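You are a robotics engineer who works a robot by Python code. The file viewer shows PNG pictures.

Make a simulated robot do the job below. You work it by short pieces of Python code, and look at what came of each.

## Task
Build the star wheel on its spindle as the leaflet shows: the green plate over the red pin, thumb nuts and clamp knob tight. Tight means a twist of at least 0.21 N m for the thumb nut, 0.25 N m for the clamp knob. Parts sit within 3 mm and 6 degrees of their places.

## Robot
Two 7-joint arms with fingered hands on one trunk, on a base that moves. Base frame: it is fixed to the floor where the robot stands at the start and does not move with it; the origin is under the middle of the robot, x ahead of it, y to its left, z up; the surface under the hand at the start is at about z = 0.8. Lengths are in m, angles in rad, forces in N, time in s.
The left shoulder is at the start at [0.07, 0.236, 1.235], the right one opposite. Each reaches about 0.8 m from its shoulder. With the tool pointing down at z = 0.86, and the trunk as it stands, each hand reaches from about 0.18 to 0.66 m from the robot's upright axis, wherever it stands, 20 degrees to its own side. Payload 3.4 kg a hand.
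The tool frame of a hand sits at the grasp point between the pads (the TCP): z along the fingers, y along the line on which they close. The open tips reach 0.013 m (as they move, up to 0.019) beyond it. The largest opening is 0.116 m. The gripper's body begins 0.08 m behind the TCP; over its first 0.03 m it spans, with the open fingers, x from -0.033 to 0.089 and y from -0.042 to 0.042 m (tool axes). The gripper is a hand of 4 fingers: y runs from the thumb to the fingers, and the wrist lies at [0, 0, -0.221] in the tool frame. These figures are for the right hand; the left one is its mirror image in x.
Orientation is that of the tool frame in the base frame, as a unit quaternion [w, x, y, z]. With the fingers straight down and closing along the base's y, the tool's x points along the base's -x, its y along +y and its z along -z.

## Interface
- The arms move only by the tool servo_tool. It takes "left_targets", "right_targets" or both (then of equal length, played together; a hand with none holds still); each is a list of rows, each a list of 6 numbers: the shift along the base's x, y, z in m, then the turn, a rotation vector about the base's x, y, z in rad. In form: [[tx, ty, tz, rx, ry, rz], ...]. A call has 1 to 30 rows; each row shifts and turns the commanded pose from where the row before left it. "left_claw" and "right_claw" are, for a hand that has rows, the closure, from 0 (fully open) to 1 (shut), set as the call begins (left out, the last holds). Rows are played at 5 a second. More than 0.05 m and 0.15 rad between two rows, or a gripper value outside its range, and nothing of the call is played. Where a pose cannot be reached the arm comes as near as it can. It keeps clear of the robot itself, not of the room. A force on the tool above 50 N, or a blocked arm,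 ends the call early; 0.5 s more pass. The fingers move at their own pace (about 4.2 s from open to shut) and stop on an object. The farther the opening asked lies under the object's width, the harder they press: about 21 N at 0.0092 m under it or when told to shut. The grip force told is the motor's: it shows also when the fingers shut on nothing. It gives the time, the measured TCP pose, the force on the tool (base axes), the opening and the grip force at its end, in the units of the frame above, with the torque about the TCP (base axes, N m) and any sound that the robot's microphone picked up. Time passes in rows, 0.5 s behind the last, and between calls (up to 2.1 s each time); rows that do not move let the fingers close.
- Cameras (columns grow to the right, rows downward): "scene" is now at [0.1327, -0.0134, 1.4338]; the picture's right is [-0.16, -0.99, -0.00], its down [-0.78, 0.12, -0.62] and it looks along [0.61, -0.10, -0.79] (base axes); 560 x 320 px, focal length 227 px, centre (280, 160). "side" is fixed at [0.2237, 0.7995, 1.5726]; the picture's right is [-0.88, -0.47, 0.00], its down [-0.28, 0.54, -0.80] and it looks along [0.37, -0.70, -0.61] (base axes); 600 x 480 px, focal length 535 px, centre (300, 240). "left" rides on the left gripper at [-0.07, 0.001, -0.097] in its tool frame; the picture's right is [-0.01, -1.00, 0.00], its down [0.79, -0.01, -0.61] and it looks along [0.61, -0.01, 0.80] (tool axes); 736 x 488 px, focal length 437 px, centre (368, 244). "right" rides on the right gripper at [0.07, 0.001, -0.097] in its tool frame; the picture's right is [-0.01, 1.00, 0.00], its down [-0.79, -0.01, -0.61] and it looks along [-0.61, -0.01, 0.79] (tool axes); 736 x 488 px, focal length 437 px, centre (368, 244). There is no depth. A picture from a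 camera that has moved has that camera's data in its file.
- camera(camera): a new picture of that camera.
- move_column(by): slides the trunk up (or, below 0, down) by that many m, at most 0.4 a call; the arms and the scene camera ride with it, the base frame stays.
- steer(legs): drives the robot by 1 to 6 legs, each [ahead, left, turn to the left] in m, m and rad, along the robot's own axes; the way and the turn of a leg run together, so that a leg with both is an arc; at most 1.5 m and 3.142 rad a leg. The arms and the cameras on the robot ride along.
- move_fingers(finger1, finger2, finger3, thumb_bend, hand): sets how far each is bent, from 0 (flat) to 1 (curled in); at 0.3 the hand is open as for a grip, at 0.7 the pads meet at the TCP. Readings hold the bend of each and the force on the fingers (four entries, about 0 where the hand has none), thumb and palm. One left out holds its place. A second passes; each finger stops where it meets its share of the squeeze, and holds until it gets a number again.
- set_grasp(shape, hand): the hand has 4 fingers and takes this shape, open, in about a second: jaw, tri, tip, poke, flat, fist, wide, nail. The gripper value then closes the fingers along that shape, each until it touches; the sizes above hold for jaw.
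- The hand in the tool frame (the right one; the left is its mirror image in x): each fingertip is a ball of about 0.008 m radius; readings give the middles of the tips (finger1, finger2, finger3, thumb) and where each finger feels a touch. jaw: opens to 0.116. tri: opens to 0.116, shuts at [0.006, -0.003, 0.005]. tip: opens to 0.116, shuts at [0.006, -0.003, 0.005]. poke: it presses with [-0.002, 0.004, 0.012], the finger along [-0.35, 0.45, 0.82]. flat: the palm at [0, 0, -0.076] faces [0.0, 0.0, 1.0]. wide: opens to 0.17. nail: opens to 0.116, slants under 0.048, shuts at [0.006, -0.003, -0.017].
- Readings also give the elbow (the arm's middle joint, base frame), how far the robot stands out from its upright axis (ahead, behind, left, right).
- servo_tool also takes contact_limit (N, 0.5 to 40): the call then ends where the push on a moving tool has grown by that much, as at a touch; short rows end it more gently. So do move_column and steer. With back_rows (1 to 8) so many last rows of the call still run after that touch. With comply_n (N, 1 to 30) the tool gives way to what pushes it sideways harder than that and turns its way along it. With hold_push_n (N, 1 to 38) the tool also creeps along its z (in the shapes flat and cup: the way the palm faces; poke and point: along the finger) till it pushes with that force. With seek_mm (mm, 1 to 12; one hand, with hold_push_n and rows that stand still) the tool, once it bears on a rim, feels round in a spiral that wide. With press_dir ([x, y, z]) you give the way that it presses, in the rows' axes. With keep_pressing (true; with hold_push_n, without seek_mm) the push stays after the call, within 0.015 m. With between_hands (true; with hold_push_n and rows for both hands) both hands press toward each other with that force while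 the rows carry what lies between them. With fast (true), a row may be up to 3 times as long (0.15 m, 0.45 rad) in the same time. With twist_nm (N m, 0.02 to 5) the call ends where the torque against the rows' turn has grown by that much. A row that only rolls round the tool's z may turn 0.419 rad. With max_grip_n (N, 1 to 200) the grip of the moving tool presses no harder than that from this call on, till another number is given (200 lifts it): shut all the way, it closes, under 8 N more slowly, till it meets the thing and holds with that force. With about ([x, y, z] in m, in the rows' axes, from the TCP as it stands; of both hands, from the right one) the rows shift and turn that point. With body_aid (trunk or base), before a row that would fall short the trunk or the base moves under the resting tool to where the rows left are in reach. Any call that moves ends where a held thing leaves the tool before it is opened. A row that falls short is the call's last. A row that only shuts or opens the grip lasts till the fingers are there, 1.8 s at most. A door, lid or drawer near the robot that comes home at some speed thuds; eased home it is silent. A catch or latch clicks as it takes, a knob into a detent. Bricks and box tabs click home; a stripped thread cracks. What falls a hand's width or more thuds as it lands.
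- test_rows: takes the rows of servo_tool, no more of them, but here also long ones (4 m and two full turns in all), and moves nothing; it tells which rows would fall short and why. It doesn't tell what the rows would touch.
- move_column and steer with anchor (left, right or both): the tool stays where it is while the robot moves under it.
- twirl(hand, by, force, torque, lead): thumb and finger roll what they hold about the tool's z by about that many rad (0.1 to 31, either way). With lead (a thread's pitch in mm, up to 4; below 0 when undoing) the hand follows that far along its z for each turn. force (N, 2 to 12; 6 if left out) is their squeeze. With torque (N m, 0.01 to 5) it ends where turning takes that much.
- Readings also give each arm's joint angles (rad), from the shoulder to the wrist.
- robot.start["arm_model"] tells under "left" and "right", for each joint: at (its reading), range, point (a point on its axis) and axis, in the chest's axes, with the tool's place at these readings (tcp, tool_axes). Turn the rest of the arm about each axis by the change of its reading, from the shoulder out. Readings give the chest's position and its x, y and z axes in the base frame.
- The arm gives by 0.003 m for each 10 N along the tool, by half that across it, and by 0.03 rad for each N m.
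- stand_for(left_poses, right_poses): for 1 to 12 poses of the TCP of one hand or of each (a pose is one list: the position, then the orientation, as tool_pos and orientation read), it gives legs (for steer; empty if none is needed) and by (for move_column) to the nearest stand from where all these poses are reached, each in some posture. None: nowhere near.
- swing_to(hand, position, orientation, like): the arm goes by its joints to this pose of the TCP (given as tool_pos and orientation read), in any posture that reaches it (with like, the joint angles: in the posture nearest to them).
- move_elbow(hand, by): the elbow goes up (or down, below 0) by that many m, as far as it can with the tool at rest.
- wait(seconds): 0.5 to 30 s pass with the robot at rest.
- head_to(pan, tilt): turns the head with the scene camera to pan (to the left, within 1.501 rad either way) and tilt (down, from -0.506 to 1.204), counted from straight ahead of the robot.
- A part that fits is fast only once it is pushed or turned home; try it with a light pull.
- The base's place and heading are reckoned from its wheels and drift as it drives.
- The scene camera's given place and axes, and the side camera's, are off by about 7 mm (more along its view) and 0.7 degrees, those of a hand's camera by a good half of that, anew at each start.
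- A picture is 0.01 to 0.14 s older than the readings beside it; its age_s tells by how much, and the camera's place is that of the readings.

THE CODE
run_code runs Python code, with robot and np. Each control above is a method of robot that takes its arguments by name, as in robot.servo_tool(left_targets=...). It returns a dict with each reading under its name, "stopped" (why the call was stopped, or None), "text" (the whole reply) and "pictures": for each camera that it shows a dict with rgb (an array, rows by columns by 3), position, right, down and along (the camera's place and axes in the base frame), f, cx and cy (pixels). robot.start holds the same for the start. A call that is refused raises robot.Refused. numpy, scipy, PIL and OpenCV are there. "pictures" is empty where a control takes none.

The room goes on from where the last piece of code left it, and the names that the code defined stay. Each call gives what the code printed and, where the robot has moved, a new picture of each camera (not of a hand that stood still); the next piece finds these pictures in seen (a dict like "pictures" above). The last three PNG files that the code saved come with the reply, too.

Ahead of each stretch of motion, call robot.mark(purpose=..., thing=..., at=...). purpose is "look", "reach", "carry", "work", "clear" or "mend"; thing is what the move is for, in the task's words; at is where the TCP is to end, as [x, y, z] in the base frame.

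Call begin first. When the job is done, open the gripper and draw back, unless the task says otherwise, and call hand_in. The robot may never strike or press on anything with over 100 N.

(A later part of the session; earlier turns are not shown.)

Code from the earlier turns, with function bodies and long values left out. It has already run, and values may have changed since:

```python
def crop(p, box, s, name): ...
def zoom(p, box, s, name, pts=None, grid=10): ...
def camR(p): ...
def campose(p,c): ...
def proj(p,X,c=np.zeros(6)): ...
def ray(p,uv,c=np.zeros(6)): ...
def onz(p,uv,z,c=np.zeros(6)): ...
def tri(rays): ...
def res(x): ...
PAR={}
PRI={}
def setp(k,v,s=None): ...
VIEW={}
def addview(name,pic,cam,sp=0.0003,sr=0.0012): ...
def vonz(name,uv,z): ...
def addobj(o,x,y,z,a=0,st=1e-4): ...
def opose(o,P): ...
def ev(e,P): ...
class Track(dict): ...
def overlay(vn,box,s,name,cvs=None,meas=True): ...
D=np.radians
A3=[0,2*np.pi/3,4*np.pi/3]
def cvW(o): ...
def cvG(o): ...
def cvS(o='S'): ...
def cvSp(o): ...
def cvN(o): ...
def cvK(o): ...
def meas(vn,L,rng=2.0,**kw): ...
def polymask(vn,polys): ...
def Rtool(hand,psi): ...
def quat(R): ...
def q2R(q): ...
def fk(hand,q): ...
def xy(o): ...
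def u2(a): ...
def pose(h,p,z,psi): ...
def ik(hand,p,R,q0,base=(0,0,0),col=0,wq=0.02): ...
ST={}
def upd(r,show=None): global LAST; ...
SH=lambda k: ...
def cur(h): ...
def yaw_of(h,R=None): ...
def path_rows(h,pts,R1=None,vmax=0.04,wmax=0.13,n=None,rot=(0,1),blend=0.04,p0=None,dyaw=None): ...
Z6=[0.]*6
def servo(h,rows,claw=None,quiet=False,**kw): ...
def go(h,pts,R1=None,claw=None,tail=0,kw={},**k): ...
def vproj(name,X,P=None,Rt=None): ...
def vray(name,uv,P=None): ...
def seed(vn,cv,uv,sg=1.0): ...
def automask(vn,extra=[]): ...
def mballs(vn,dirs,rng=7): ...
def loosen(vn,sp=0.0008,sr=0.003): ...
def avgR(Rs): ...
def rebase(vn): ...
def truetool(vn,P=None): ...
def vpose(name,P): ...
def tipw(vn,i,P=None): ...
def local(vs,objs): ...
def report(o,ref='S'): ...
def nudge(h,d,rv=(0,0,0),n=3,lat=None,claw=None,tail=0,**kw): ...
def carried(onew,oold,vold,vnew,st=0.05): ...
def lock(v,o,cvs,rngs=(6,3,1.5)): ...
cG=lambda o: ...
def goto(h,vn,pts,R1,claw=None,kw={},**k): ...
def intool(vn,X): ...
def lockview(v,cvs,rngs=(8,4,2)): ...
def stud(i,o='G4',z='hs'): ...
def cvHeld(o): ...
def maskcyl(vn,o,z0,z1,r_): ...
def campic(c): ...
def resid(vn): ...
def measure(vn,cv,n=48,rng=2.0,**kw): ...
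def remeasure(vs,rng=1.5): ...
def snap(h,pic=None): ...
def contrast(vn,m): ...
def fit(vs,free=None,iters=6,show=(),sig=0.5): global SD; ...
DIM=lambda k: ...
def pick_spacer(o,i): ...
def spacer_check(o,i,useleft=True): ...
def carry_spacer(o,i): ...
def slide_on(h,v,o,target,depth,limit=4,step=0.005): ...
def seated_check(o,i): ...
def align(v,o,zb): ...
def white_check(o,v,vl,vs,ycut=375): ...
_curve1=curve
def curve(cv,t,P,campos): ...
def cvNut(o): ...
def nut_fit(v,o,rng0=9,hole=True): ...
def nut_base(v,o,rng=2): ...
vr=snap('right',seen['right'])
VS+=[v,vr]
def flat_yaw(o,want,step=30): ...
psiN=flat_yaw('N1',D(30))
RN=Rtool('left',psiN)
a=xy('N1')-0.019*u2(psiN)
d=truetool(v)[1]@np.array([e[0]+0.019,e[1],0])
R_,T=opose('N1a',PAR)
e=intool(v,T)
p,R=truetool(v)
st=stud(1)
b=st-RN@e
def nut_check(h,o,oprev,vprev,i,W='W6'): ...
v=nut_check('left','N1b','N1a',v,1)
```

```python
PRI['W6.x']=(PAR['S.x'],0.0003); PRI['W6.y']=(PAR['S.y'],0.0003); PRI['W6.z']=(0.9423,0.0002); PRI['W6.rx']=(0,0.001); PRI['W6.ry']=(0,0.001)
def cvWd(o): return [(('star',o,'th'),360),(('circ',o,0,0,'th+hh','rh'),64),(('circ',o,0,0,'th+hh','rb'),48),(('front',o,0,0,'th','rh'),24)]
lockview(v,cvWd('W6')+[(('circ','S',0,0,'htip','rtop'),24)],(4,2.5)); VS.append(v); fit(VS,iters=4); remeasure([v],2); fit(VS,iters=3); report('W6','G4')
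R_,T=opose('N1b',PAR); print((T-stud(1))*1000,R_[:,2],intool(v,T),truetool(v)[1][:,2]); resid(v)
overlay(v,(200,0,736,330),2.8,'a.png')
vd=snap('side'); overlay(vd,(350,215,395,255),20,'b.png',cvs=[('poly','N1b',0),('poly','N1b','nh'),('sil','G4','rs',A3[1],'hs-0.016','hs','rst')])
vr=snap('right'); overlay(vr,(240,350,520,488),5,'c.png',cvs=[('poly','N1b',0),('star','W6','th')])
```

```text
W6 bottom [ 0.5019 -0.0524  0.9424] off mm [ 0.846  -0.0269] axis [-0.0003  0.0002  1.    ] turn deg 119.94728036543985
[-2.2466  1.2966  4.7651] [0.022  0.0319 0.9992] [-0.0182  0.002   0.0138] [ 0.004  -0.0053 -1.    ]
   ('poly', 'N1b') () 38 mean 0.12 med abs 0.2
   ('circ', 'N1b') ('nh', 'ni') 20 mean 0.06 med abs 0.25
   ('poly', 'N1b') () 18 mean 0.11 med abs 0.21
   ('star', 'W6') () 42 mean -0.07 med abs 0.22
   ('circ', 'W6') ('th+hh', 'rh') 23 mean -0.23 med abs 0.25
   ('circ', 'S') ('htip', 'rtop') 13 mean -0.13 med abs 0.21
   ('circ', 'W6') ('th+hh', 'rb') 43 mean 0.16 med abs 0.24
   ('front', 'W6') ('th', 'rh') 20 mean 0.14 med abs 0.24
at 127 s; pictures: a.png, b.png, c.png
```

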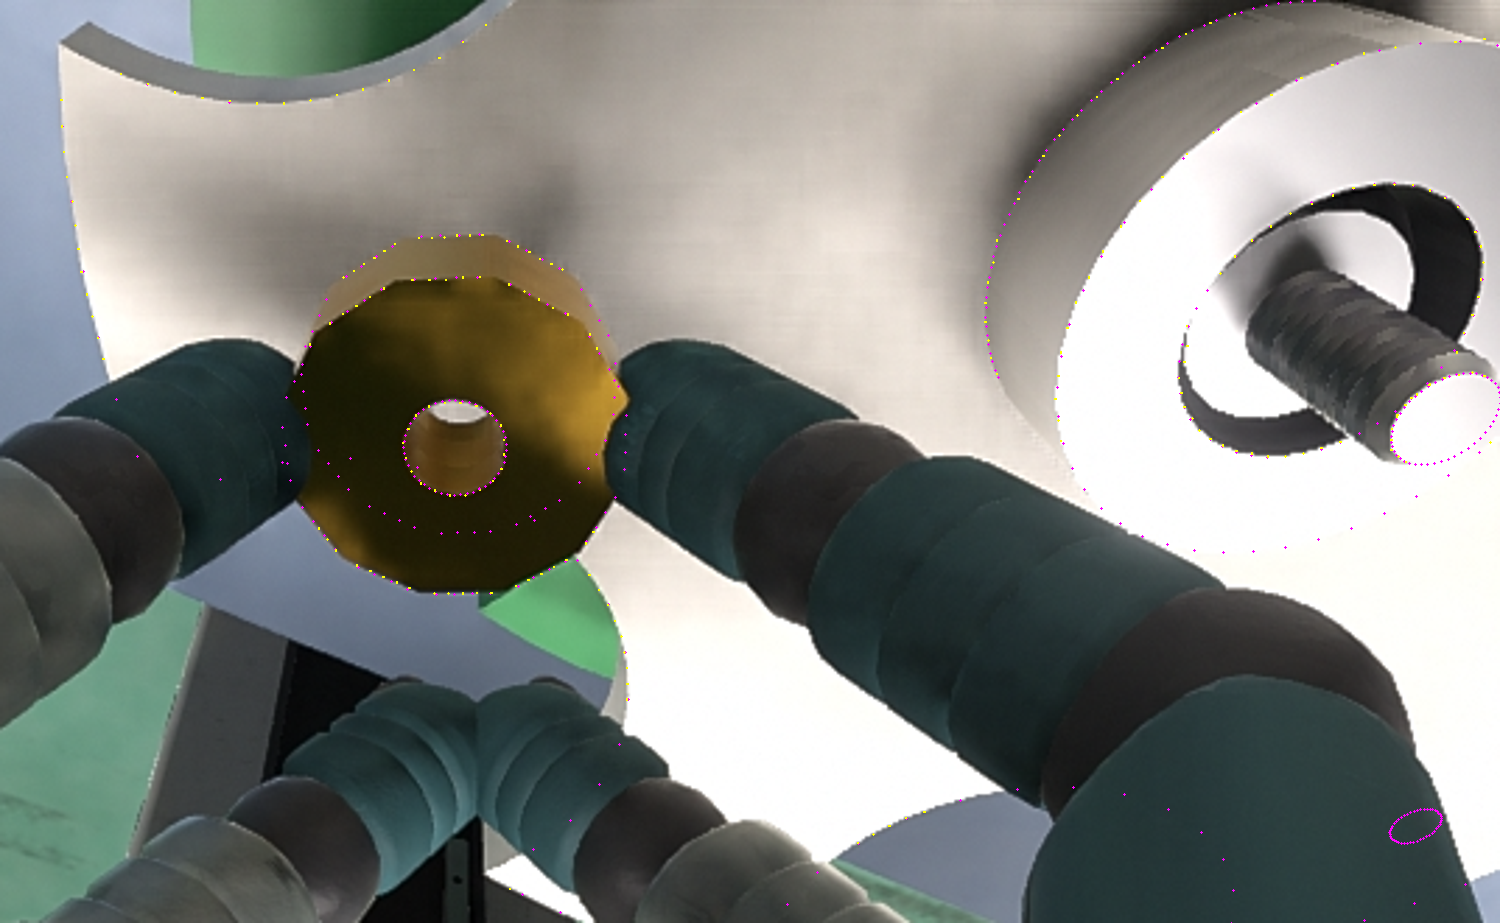

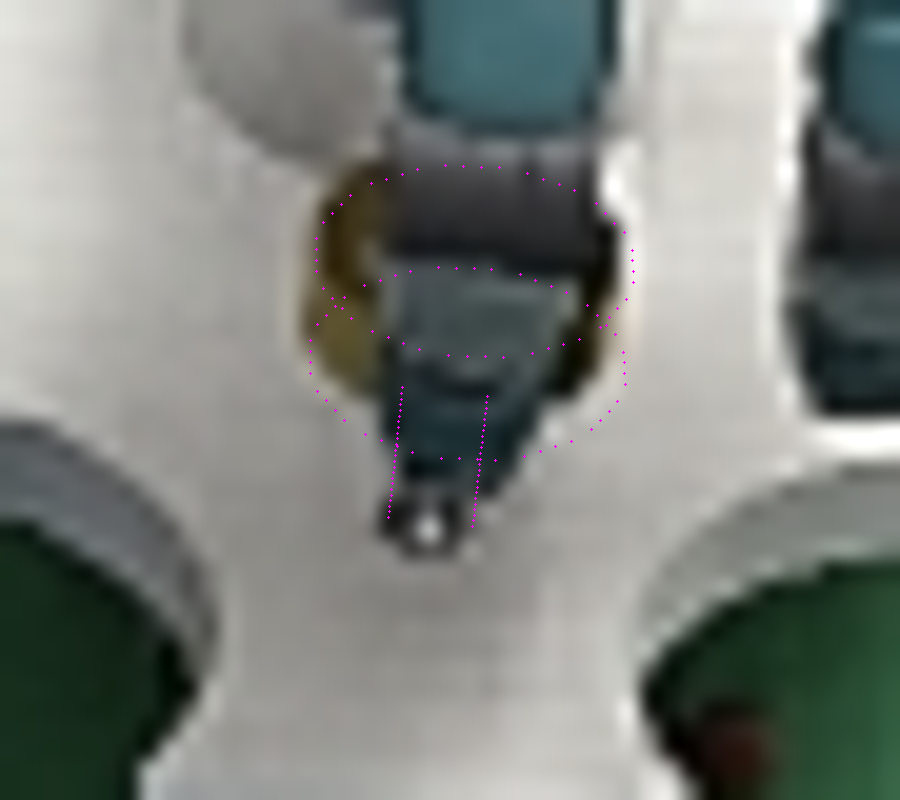

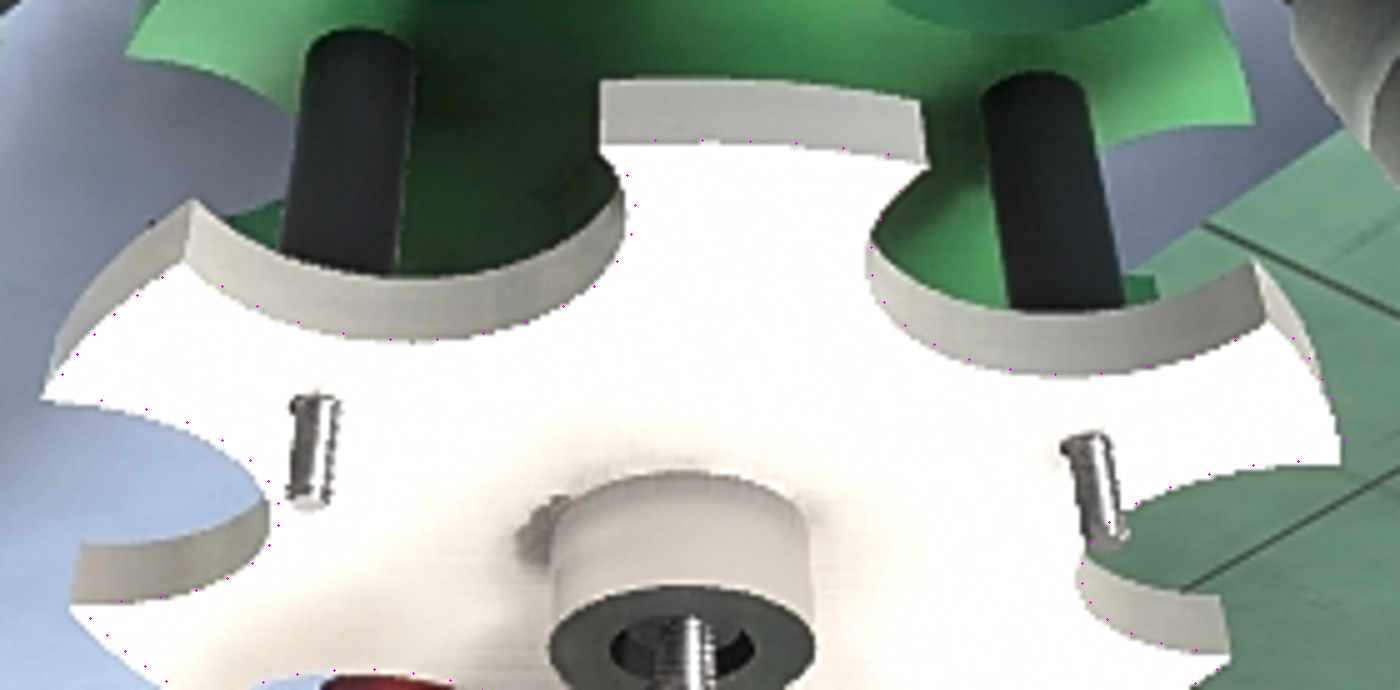

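```python
rv=np.cross(truetool(v)[1][:,2],[0,0,-1])
rows=[[0.0020,-0.0013,-0.002,rv[0],rv[1]*0.3,0]]+[[0,0,-0.0015,0,0,0]]*12
r=servo('left',rows,contact_limit=2.5)
def nut_check(h,o,oprev,vprev,i,W='W6',hole=True):
    v=snap(h); carried(o,oprev,vprev,v,st=0.03); lock(v,o,cvNut(o)[:2 if hole else 1],(6,3,1.5)); nut_base(v,o,3); fit([v],local([],[o]))
    maskcyl(v,o,0,0.012,0.0165); lockview(v,cvWd(W)+[(('circ','S',0,0,'htip','rtop'),24)],(7,4,2.5,1.5)); fit([v],local([v],[o]))
    R_,T=opose(o,PAR); print('nut foot vs stud tip mm',(T-stud(i))*1000,'axis',R_[:,2],'in tool',intool(v,T),truetool(v)[0],VIEW[v]['tool'][0],'tool z',truetool(v)[1][:,2]); overlay(v,(0,0,736,400),2,'a.png'); return v
v=nut_check('left','N1c','N1b',v,1)
```

```text
t 129.8 stop: stopped in row 11 (left hand): the force on the tool changed by as much as was asked; the commanded pose now lies on the row's line, as far along as the tool got | pos [0.4554, 0.0126, 0.9744] q [0.002, -0.166, 0.986, 0.001] F [-0.9, 1.5, -1.4] T [0.03, 0.0, 0.02] w 0.0139 g 10.3 ff [10.5, 0.1, 0.0, 0.0, 8.9, 0.0] q [1.688, 0.599, -1.796, 2.375, -1.625, 1.396, 0.532]
  >> ["left joints allow a turn about the tool's z of: [3.491, -2.443]", "stopped in row 11 (left hand): the force on the tool changed by as much as was asked; the commanded pose now lies on the row's line, as far along as the tool got"]
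nut foot vs stud tip mm [ -0.3798  -0.3117 -11.3892] axis [0.0343 0.0114 0.9993] in tool [-0.0179  0.002   0.0141] [0.4553 0.0119 0.9737] [0.4556 0.012  0.9739] tool z [ 0.0042  0.0035 -1.    ]
at 130 s; pictures: scene, left, side, a.png
```

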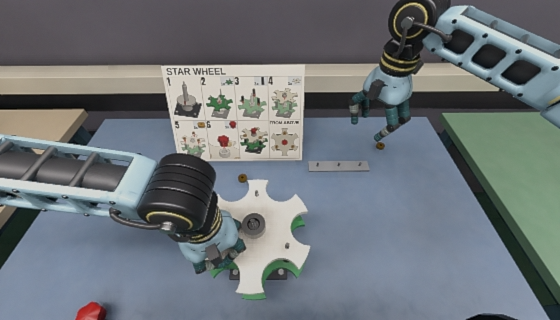

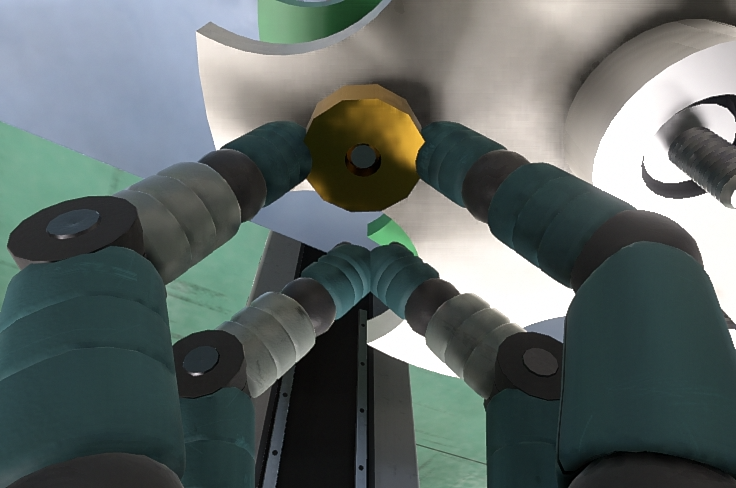

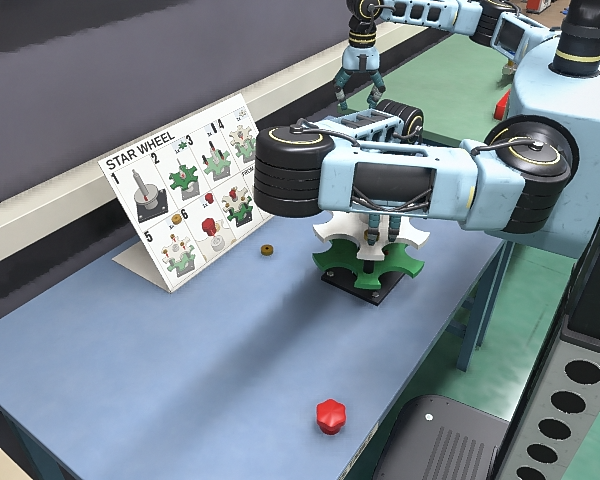

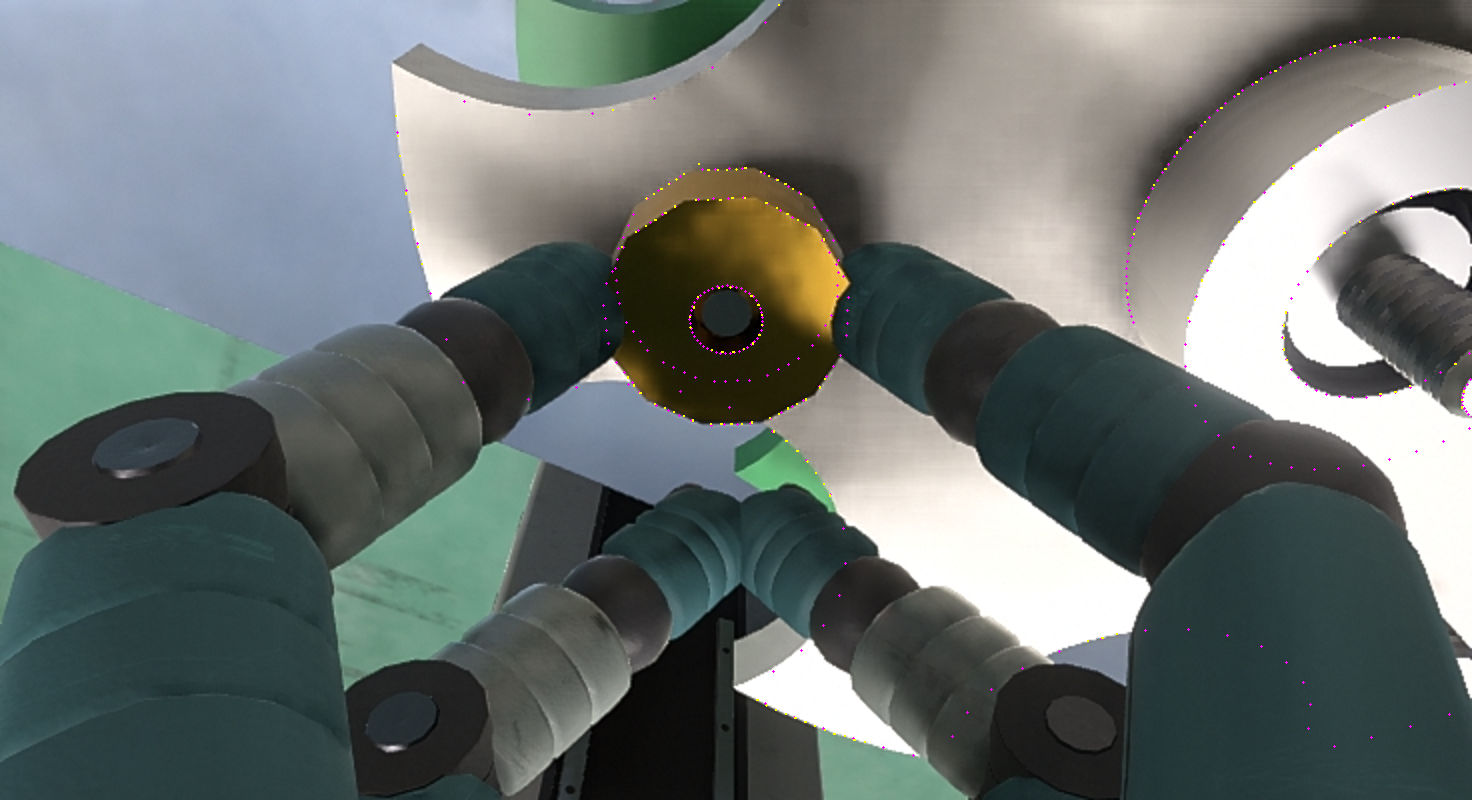

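```python
def stud_in_tool(v,i,rng=(8,4,2)):
    m=VIEW[v]['mask']; VIEW[v]['mask']=None; cv=('circ','G4','rs',A3[i],'hs','rstop')
    for g_ in rng: measure(v,cv,32,g_,w=3); fit([v],local([v],[]),iters=4)
    VIEW[v]['mask']=m; return intool(v,stud(i))
e=stud_in_tool(v,1,(3,2)); print(e,truetool(v)[0]); overlay(v,(320,120,410,200),10,'b.png')
def nut_torque(h,ab):
    F=np.array(ST[h+'_ft_force']); T=np.array(ST[h+'_ft_torque']); r_=cur(h)[1]@np.array(ab); return T[2]-np.cross(r_,F)[2]
def turn_rows(ang,dz=0,step=0.36,shift=(0,0)):
    n=max(1,int(np.ceil(abs(ang)/step))); w=np.ones(n+1) if n>2 else np.ones(n)
    if n>2: w[0]=w[-1]=0.5
    w/=w.sum(); return [[shift[0]*k,shift[1]*k,dz*k,0,0,ang*k] for k in w]
AB=np.array([e[0],e[1],0.005]); ab=truetool(v)[1]@AB
rows=turn_rows(-D(180),-0.000625,0.3)
print(robot.test_rows(left_targets=rows)['text'].split('\n')[0])
robot.mark(purpose='work',thing='thumb nut',at=[float(x) for x in stud(1)[:2]]+[0.968])
r=servo('left',rows,about=[float(x) for x in ab],hold_push_n=2,twist_nm=0.2); print(nut_torque('left',AB),np.degrees(yaw_of('left')))
```

```text
[-0.0185  0.0022  0.0028] [0.4553 0.0119 0.9737]
every row is in reach
Traceback (most recent call last):
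  File "code63", line 17, in <module>
    r=servo('left',rows,about=[float(x) for x in ab],hold_push_n=2,twist_nm=0.2); print(nut_torque('left',AB),np.degrees(yaw_of('left')))
  File "code13", line 25, in servo
    r=upd(robot.servo_tool(**a,**kw),None if quiet else h)
          ~~~~~~~~~~~~~~~~^^^^^^^^^^
Refused: row 2 steps farther than a row can; nothing moved
at 130 s; pictures: scene, side, b.png
```

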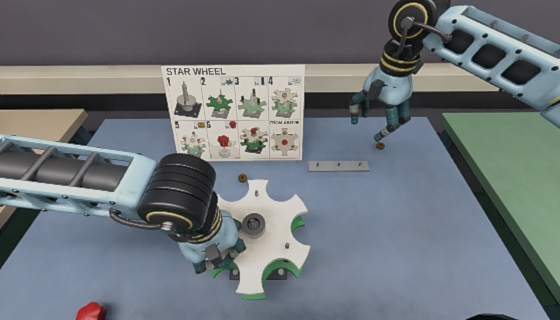

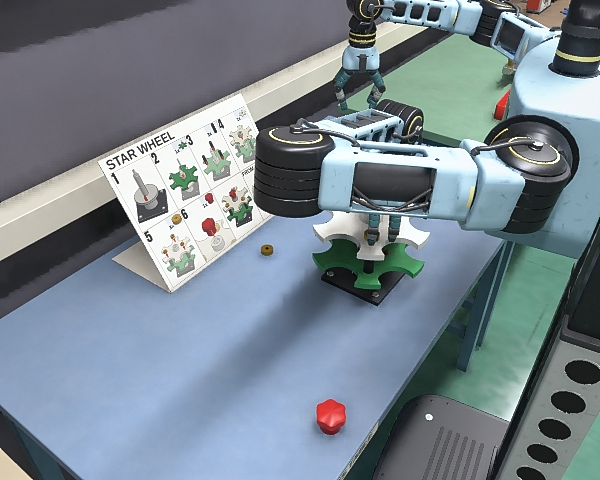

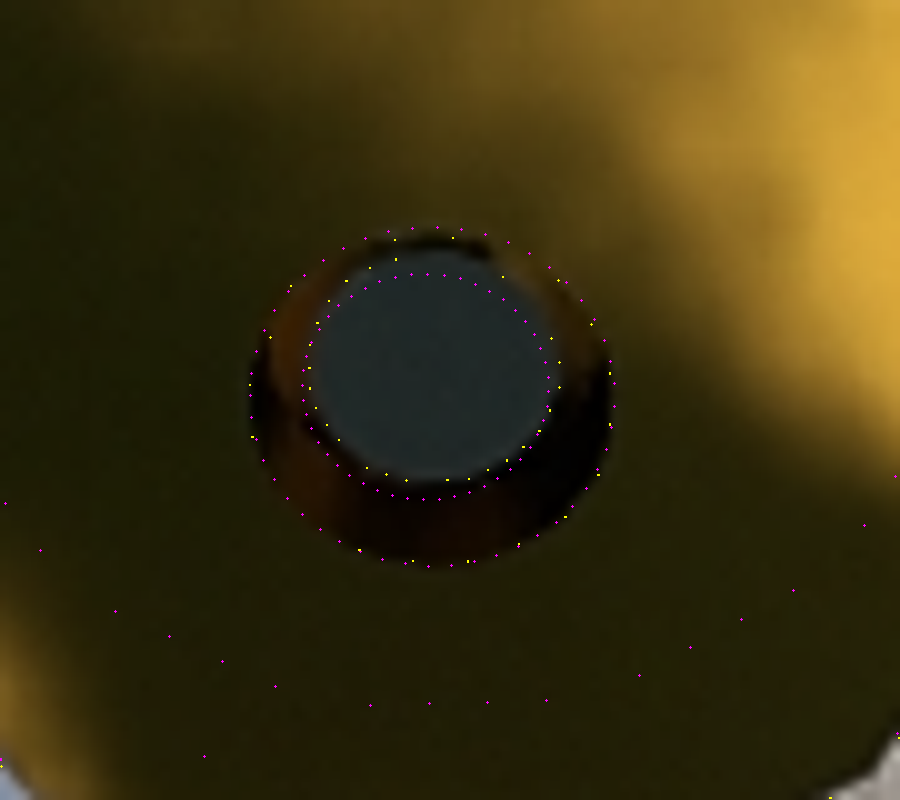

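```python
AB=np.array([-0.0189,0.0020,0.005]); ab=truetool(v)[1]@AB
rows=turn_rows(-D(180),-0.000625,0.148)
r=servo('left',rows,about=[float(x) for x in ab],hold_push_n=2,twist_nm=0.2); print(nut_torque('left',AB),np.degrees(yaw_of('left')))
```

```text
t 135.0 stop: None | pos [0.4903, 0.0271, 0.9721] q [0.0, 0.987, 0.163, -0.003] F [-1.2, -0.1, 1.1] T [-0.04, 0.01, 0.01] w 0.0137 g 9.4 ff [9.7, 0.1, 0.0, 0.1, 10.3, 0.0] q [1.672, 0.679, -1.787, 2.292, -1.611, 1.401, -2.779]
  >> ["left joints allow a turn about the tool's z of: [0.175, -5.76]"]
0.017842277988342706 -161.2446760660014
at 135 s; pictures: scene, left, side
```

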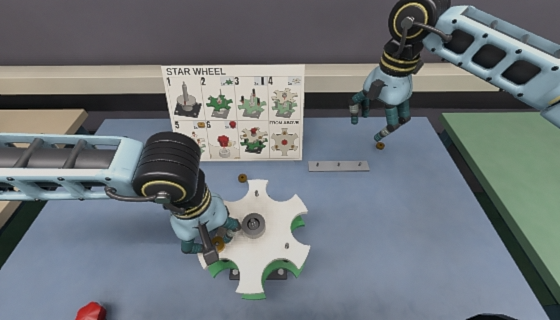

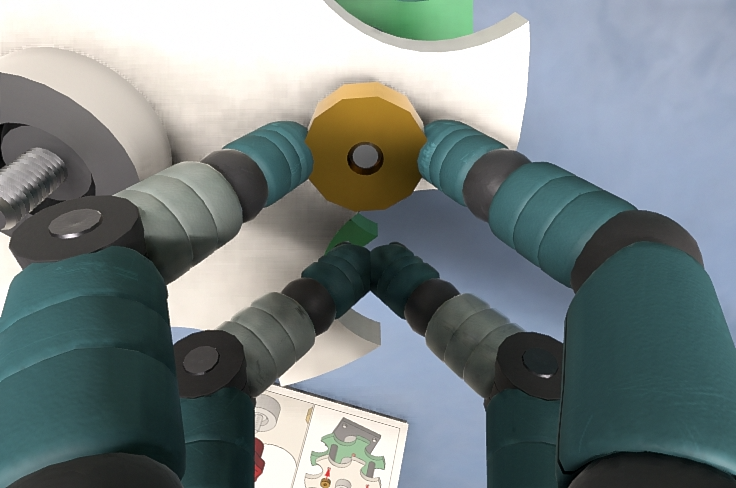

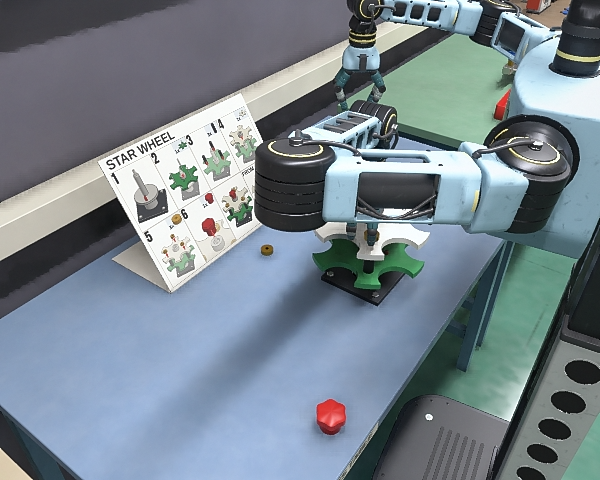

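```python
NM=[0]
def nut_state(v,i,gap_guess,a_guess,shot=True,plate=True):
    """stud's axis in the tool frame, and the nut's gap above the plate"""
    if plate:
        automask(v); addobj('tmp',*stud(i)[:2],0.954); maskcyl(v,'tmp',0,0.018,0.019); lockview(v,cvWd('W6')[:1],(8,5,3,1.5)); automask(v)
    NM[0]+=1; o=f'M{NM[0]}'; st=stud(i); addobj(o,*st,a_guess); PRI[o+'.z']=(st[2],1e-5); k=f'dz{NM[0]}'; top=st[2]-(PAR['W6.z']+0.012)
    setp(k,gap_guess+0.012-top,0.003); fr=lambda q:q in(o+'.x',o+'.y',o+'.a',k); m=VIEW[v]['mask']
    for g_ in(9,5,3,1.5):
        VIEW[v]['mask']=m; measure(v,('poly',o,k),96,g_); fit([v],lambda q:fr(q) and (q!=k or g_<4),iters=4)
        if g_<6: VIEW[v]['mask']=None; measure(v,('circ',o,0,0,0,'rstop'),32,min(g_,2.5)); fit([v],fr,iters=4)
    e=intool(v,opose(o,PAR)[1]); gap=PAR[k]-0.012+top
    if shot:
        c=vproj(v,opose(o,PAR)[1])[0].astype(int); overlay(v,(c[0]-80,c[1]-85,c[0]+80,c[1]+65),6,'b.png',cvs=[('poly',o,k),('circ',o,0,0,0,'rstop')])
    print('stud tip in tool',e,'gap mm',round(gap*1000,2),'nut angle',round(np.degrees(PAR[o+'.a']),1),'hand',round(np.degrees(yaw_of(VIEW[v]['cam'],truetool(v)[1])),1),'tool z',truetool(v)[0][2].round(4),truetool(v)[1][:,2],'axis off',(xy(o)-st[:2])*1000)
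    return e,gap,PAR[o+'.a']
vb=v; VIEW[vb]['meas']={}; nut_state(vb,1,0.006,D(19))
v=snap('left'); e,gap,an=nut_state(v,1,0.0052,D(-161))
```

```text
stud tip in tool [-0.019   0.002   0.0028] gap mm 6.62 nut angle 22.1 hand 19.4 tool z 0.9737 [ 0.005   0.0041 -1.    ] axis off [ 0.1784 -0.2348]
stud tip in tool [-0.0195  0.0015  0.002 ] gap mm 6.04 nut angle -156.0 hand -160.9 tool z 0.9731 [-0.003  -0.0008 -1.    ] axis off [ 0.4778 -0.1516]
at 135 s; pictures: b.png
```

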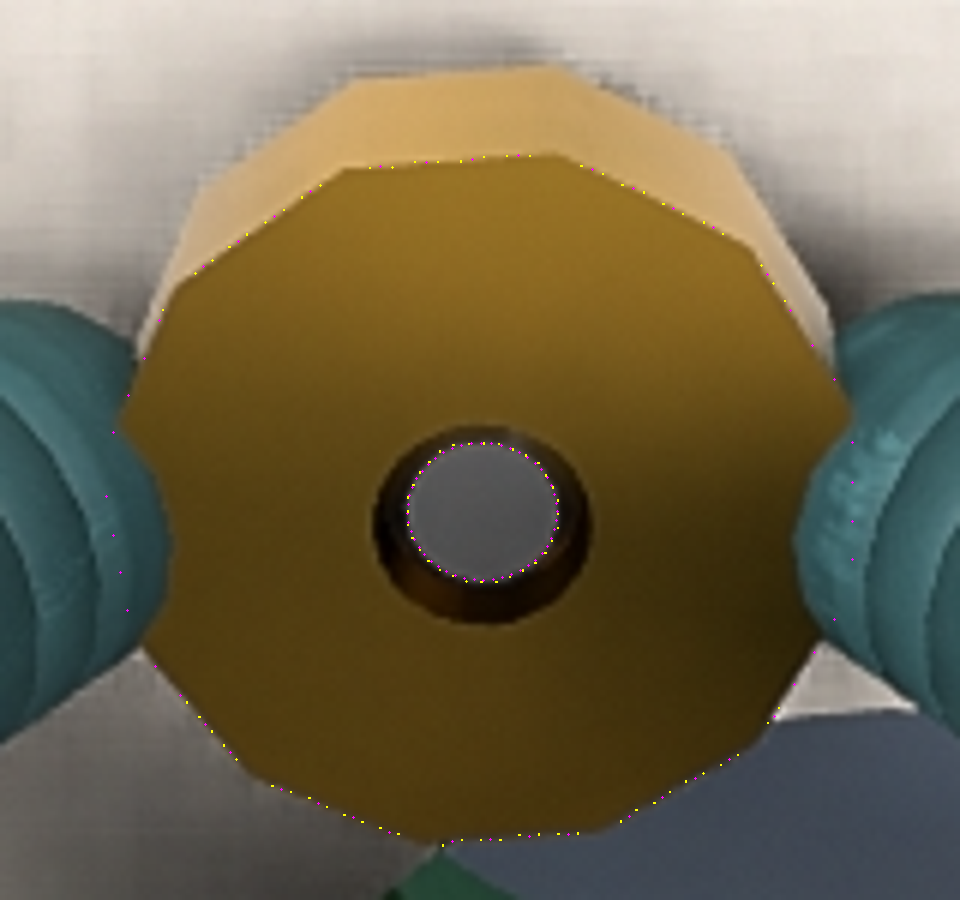

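```python
EPS=[0,0,1e-5,0,0,0]
def PX(h): return np.array([0.019 if h=='right' else -0.019,0,0.005])
def wind_back(h,v,e,ang,zt=None,claw=0.70,step=0.36):
    """open, and turn back about the stud, ending with the pinch's middle on its axis"""
    p,R=truetool(v); ab=R@PX(h); d=R@np.array([e[0]-PX(h)[0],e[1],0]); dz=0 if zt is None else zt-p[2]
    rows=[EPS,EPS,[d[0]/2,d[1]/2,0,0,0,0]]+turn_rows(ang,dz,step,shift=d[:2]/2)
    return servo(h,rows,claw,about=[float(x) for x in ab],fast=True)
def stroke(h,v,e,ang,pitch=0.00125,twist=0.12,grip=10,step=0.148,wait=5):
    p,R=truetool(v); ab=R@PX(h); d=R@np.array([e[0]-PX(h)[0],e[1],0])
    rows=[[d[0],d[1],0,0,0,0]]+[EPS]*(wait-1)+turn_rows(-ang,-pitch*ang/2/np.pi,step)
    kw=dict(fast=True) if step>0.15 else {}
    r=servo(h,rows,1.0,about=[float(x) for x in ab],twist_nm=twist,max_grip_n=grip,**kw); print('   torque at nut',round(nut_torque(h,PX(h)),3)); return r
r=wind_back('left',v,e,D(205))
v=snap('left'); e,gap,an=nut_state(v,1,gap,an)
```

```text
t 139.4 stop: None | pos [0.4589, 0.0065, 0.9702] q [0.002, -0.376, 0.927, 0.003] F [-0.4, -0.4, -0.2] T [-0.01, 0.01, 0.03] w 0.0353 g 0.0 ff [0.0, 0.1, 0.1, 0.1, 0.0, 0.0] q [1.585, 0.592, -1.717, 2.351, -1.665, 1.47, 0.958]
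  >> ["left joints allow a turn about the tool's z of: [3.84, -2.094]"]
stud tip in tool [-0.0197 -0.0001  0.0008] gap mm 6.03 nut angle -156.1 hand 44.4 tool z 0.9717 [ 0.0024  0.005  -1.    ] axis off [ 0.3182 -0.2687]
at 139 s; pictures: scene, left, side, b.png
```

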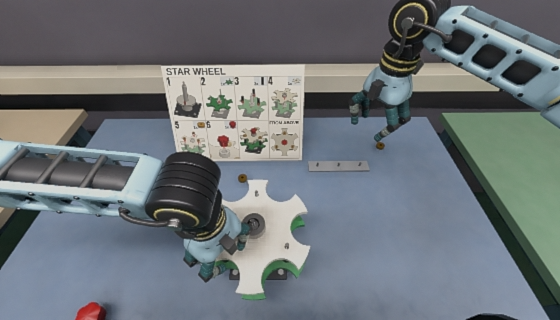

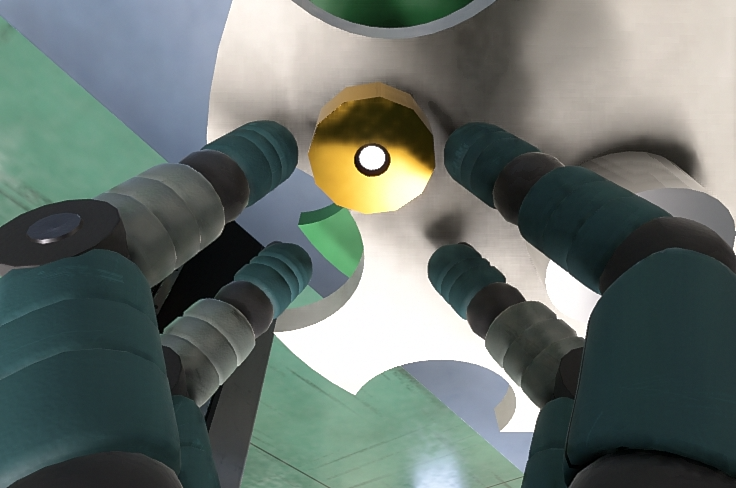

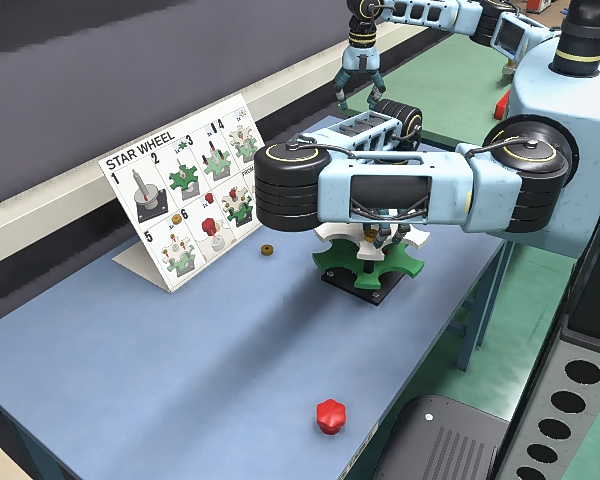

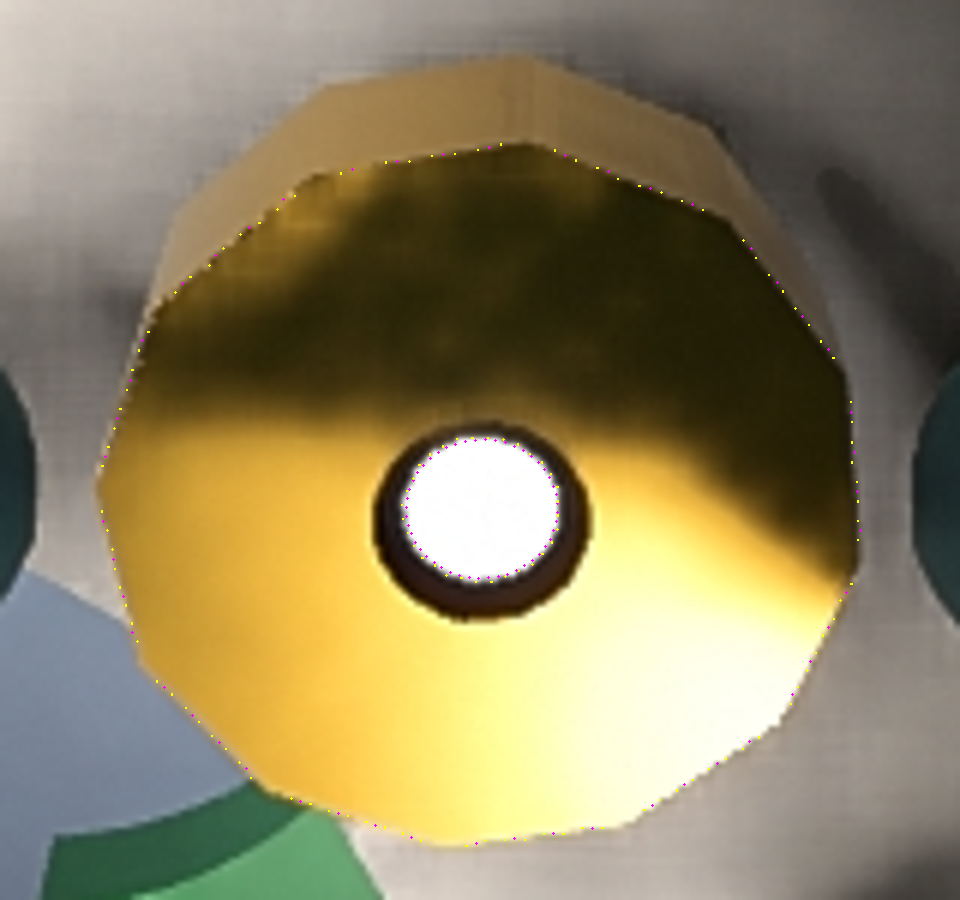

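```python
r=stroke('left',v,e,D(205),step=0.27)
v=snap('left'); e,gap,an=nut_state(v,1,gap-0.0007,an-D(205))
```

```text
t 145.9 stop: None | pos [0.4891, 0.0262, 0.9707] q [-0.001, 0.986, 0.167, -0.003] F [-1.2, -0.3, -0.1] T [-0.02, 0.04, 0.02] w 0.017 g 4.4 ff [4.7, 0.0, 0.0, 0.0, 4.9, 0.0] q [1.651, 0.672, -1.784, 2.285, -1.627, 1.407, -2.77]
  >> ["left joints allow a turn about the tool's z of: [0.175, -5.76]"]
   torque at nut 0.022
stud tip in tool [-0.0183 -0.0002  0.0009] gap mm 5.74 nut angle -363.4 hand -160.7 tool z 0.9719 [-0.0044  0.0019 -1.    ] axis off [ 0.6763 -0.6427]
at 146 s; pictures: scene, left, side, b.png
```

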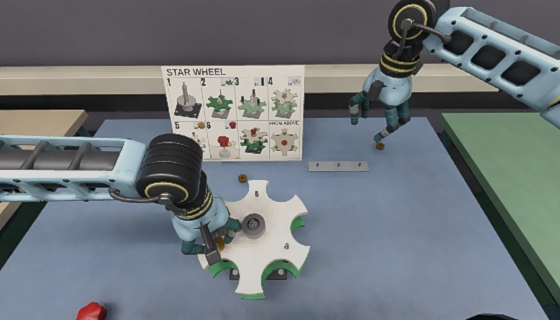

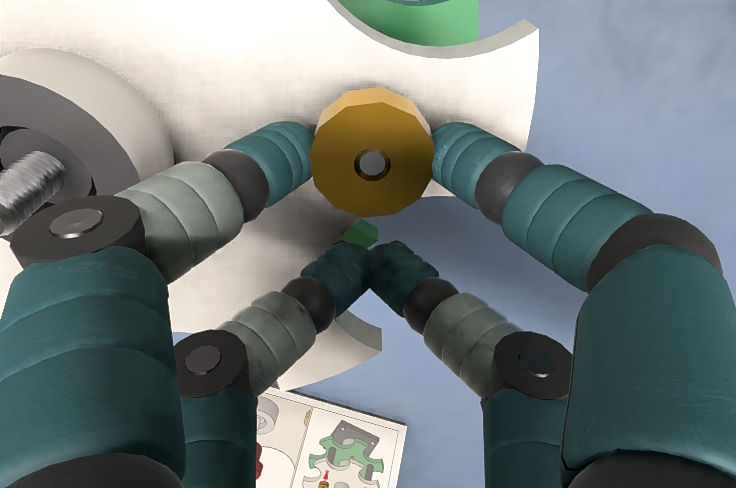

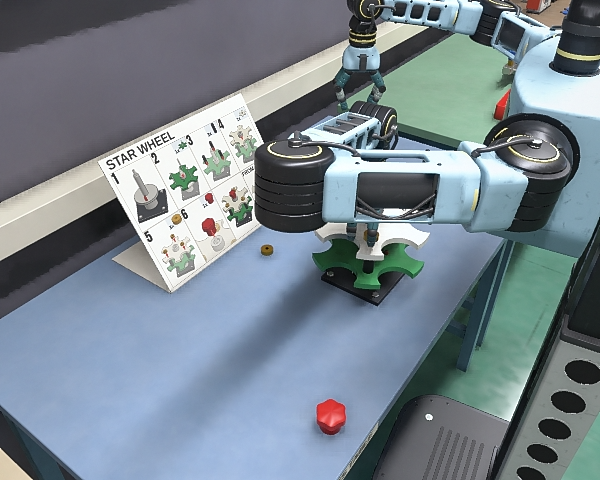

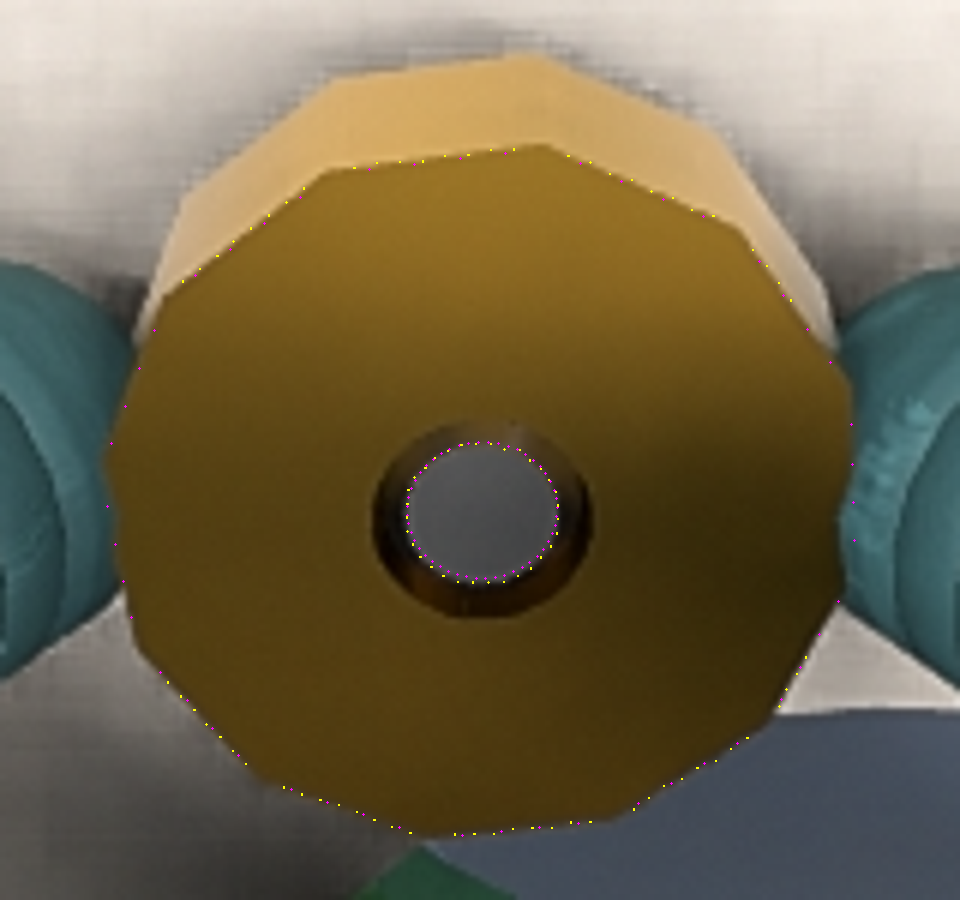

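```python
def wind_back(h,v,e,ang,zt=None,claw=0.70,step=0.40):
    p,R=truetool(v); ab=R@PX(h); d=R@np.array([e[0]-PX(h)[0],e[1],0]); dz=0 if zt is None else zt-p[2]
    rows=[Z6]+turn_rows(ang,dz,step,shift=d[:2])
    return servo(h,rows,claw,about=[float(x) for x in ab],fast=True)
def stroke(h,v,e,ang,pitch=0.00125,twist=0.12,grip=10,step=0.148,push=0.0004):
    p,R=truetool(v); ab=R@np.array([e[0],e[1],0.005])
    rows=turn_rows(-ang,-pitch*ang/2/np.pi,step); rows[0][2]-=push
    kw=dict(fast=True) if step>0.15 else {}
    r=servo(h,[Z6]+rows,1.0,about=[float(x) for x in ab],twist_nm=twist,max_grip_n=grip,**kw); print('   torque at nut',round(nut_torque(h,PX(h)),3)); return r
ZP=PAR['W6.z']+0.012
r=wind_back('left',v,e,D(205),zt=ZP+gap+0.0125)
v=snap('left'); e,gap,an=nut_state(v,1,gap,an)
r=stroke('left',v,e,D(205),step=0.3)
v=snap('left'); e,gap,an=nut_state(v,1,gap-0.0007,an-D(205))
```

```text
t 149.2 stop: None | pos [0.4589, 0.0071, 0.9711] q [0.002, -0.377, 0.926, 0.002] F [-0.3, 0.2, 0.6] T [0.03, 0.02, -0.01] w 0.0352 g 0.0 ff [0.0, 0.0, 0.0, 0.0, 0.1, 0.0] q [1.58, 0.593, -1.717, 2.346, -1.669, 1.471, 0.956]
  >> ["left joints allow a turn about the tool's z of: [3.84, -2.094]"]
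stud tip in tool [-0.0187  0.0007  0.0008] gap mm 5.39 nut angle -362.5 hand 44.9 tool z 0.9717 [ 0.0027  0.0066 -1.    ] axis off [ 0.4117 -0.2872]
t 154.6 stop: None | pos [0.4896, 0.0273, 0.9702] q [-0.001, 0.986, 0.168, -0.003] F [0.2, -0.1, 1.3] T [-0.04, 0.01, 0.05] w 0.0155 g 9.8 ff [9.2, 0.0, 0.1, 0.1, 8.7, 0.1] q [1.672, 0.674, -1.798, 2.292, -1.616, 1.396, -2.763]
  >> ["left joints allow a turn about the tool's z of: [0.175, -5.76]"]
   torque at nut 0.047
stud tip in tool [-0.0184  0.0007  0.0002] gap mm 5.04 nut angle -564.6 hand -160.4 tool z 0.9712 [-0.0044  0.0011 -1.    ] axis off [ 0.6195 -0.5555]
at 155 s; pictures: scene, side, b.png
```

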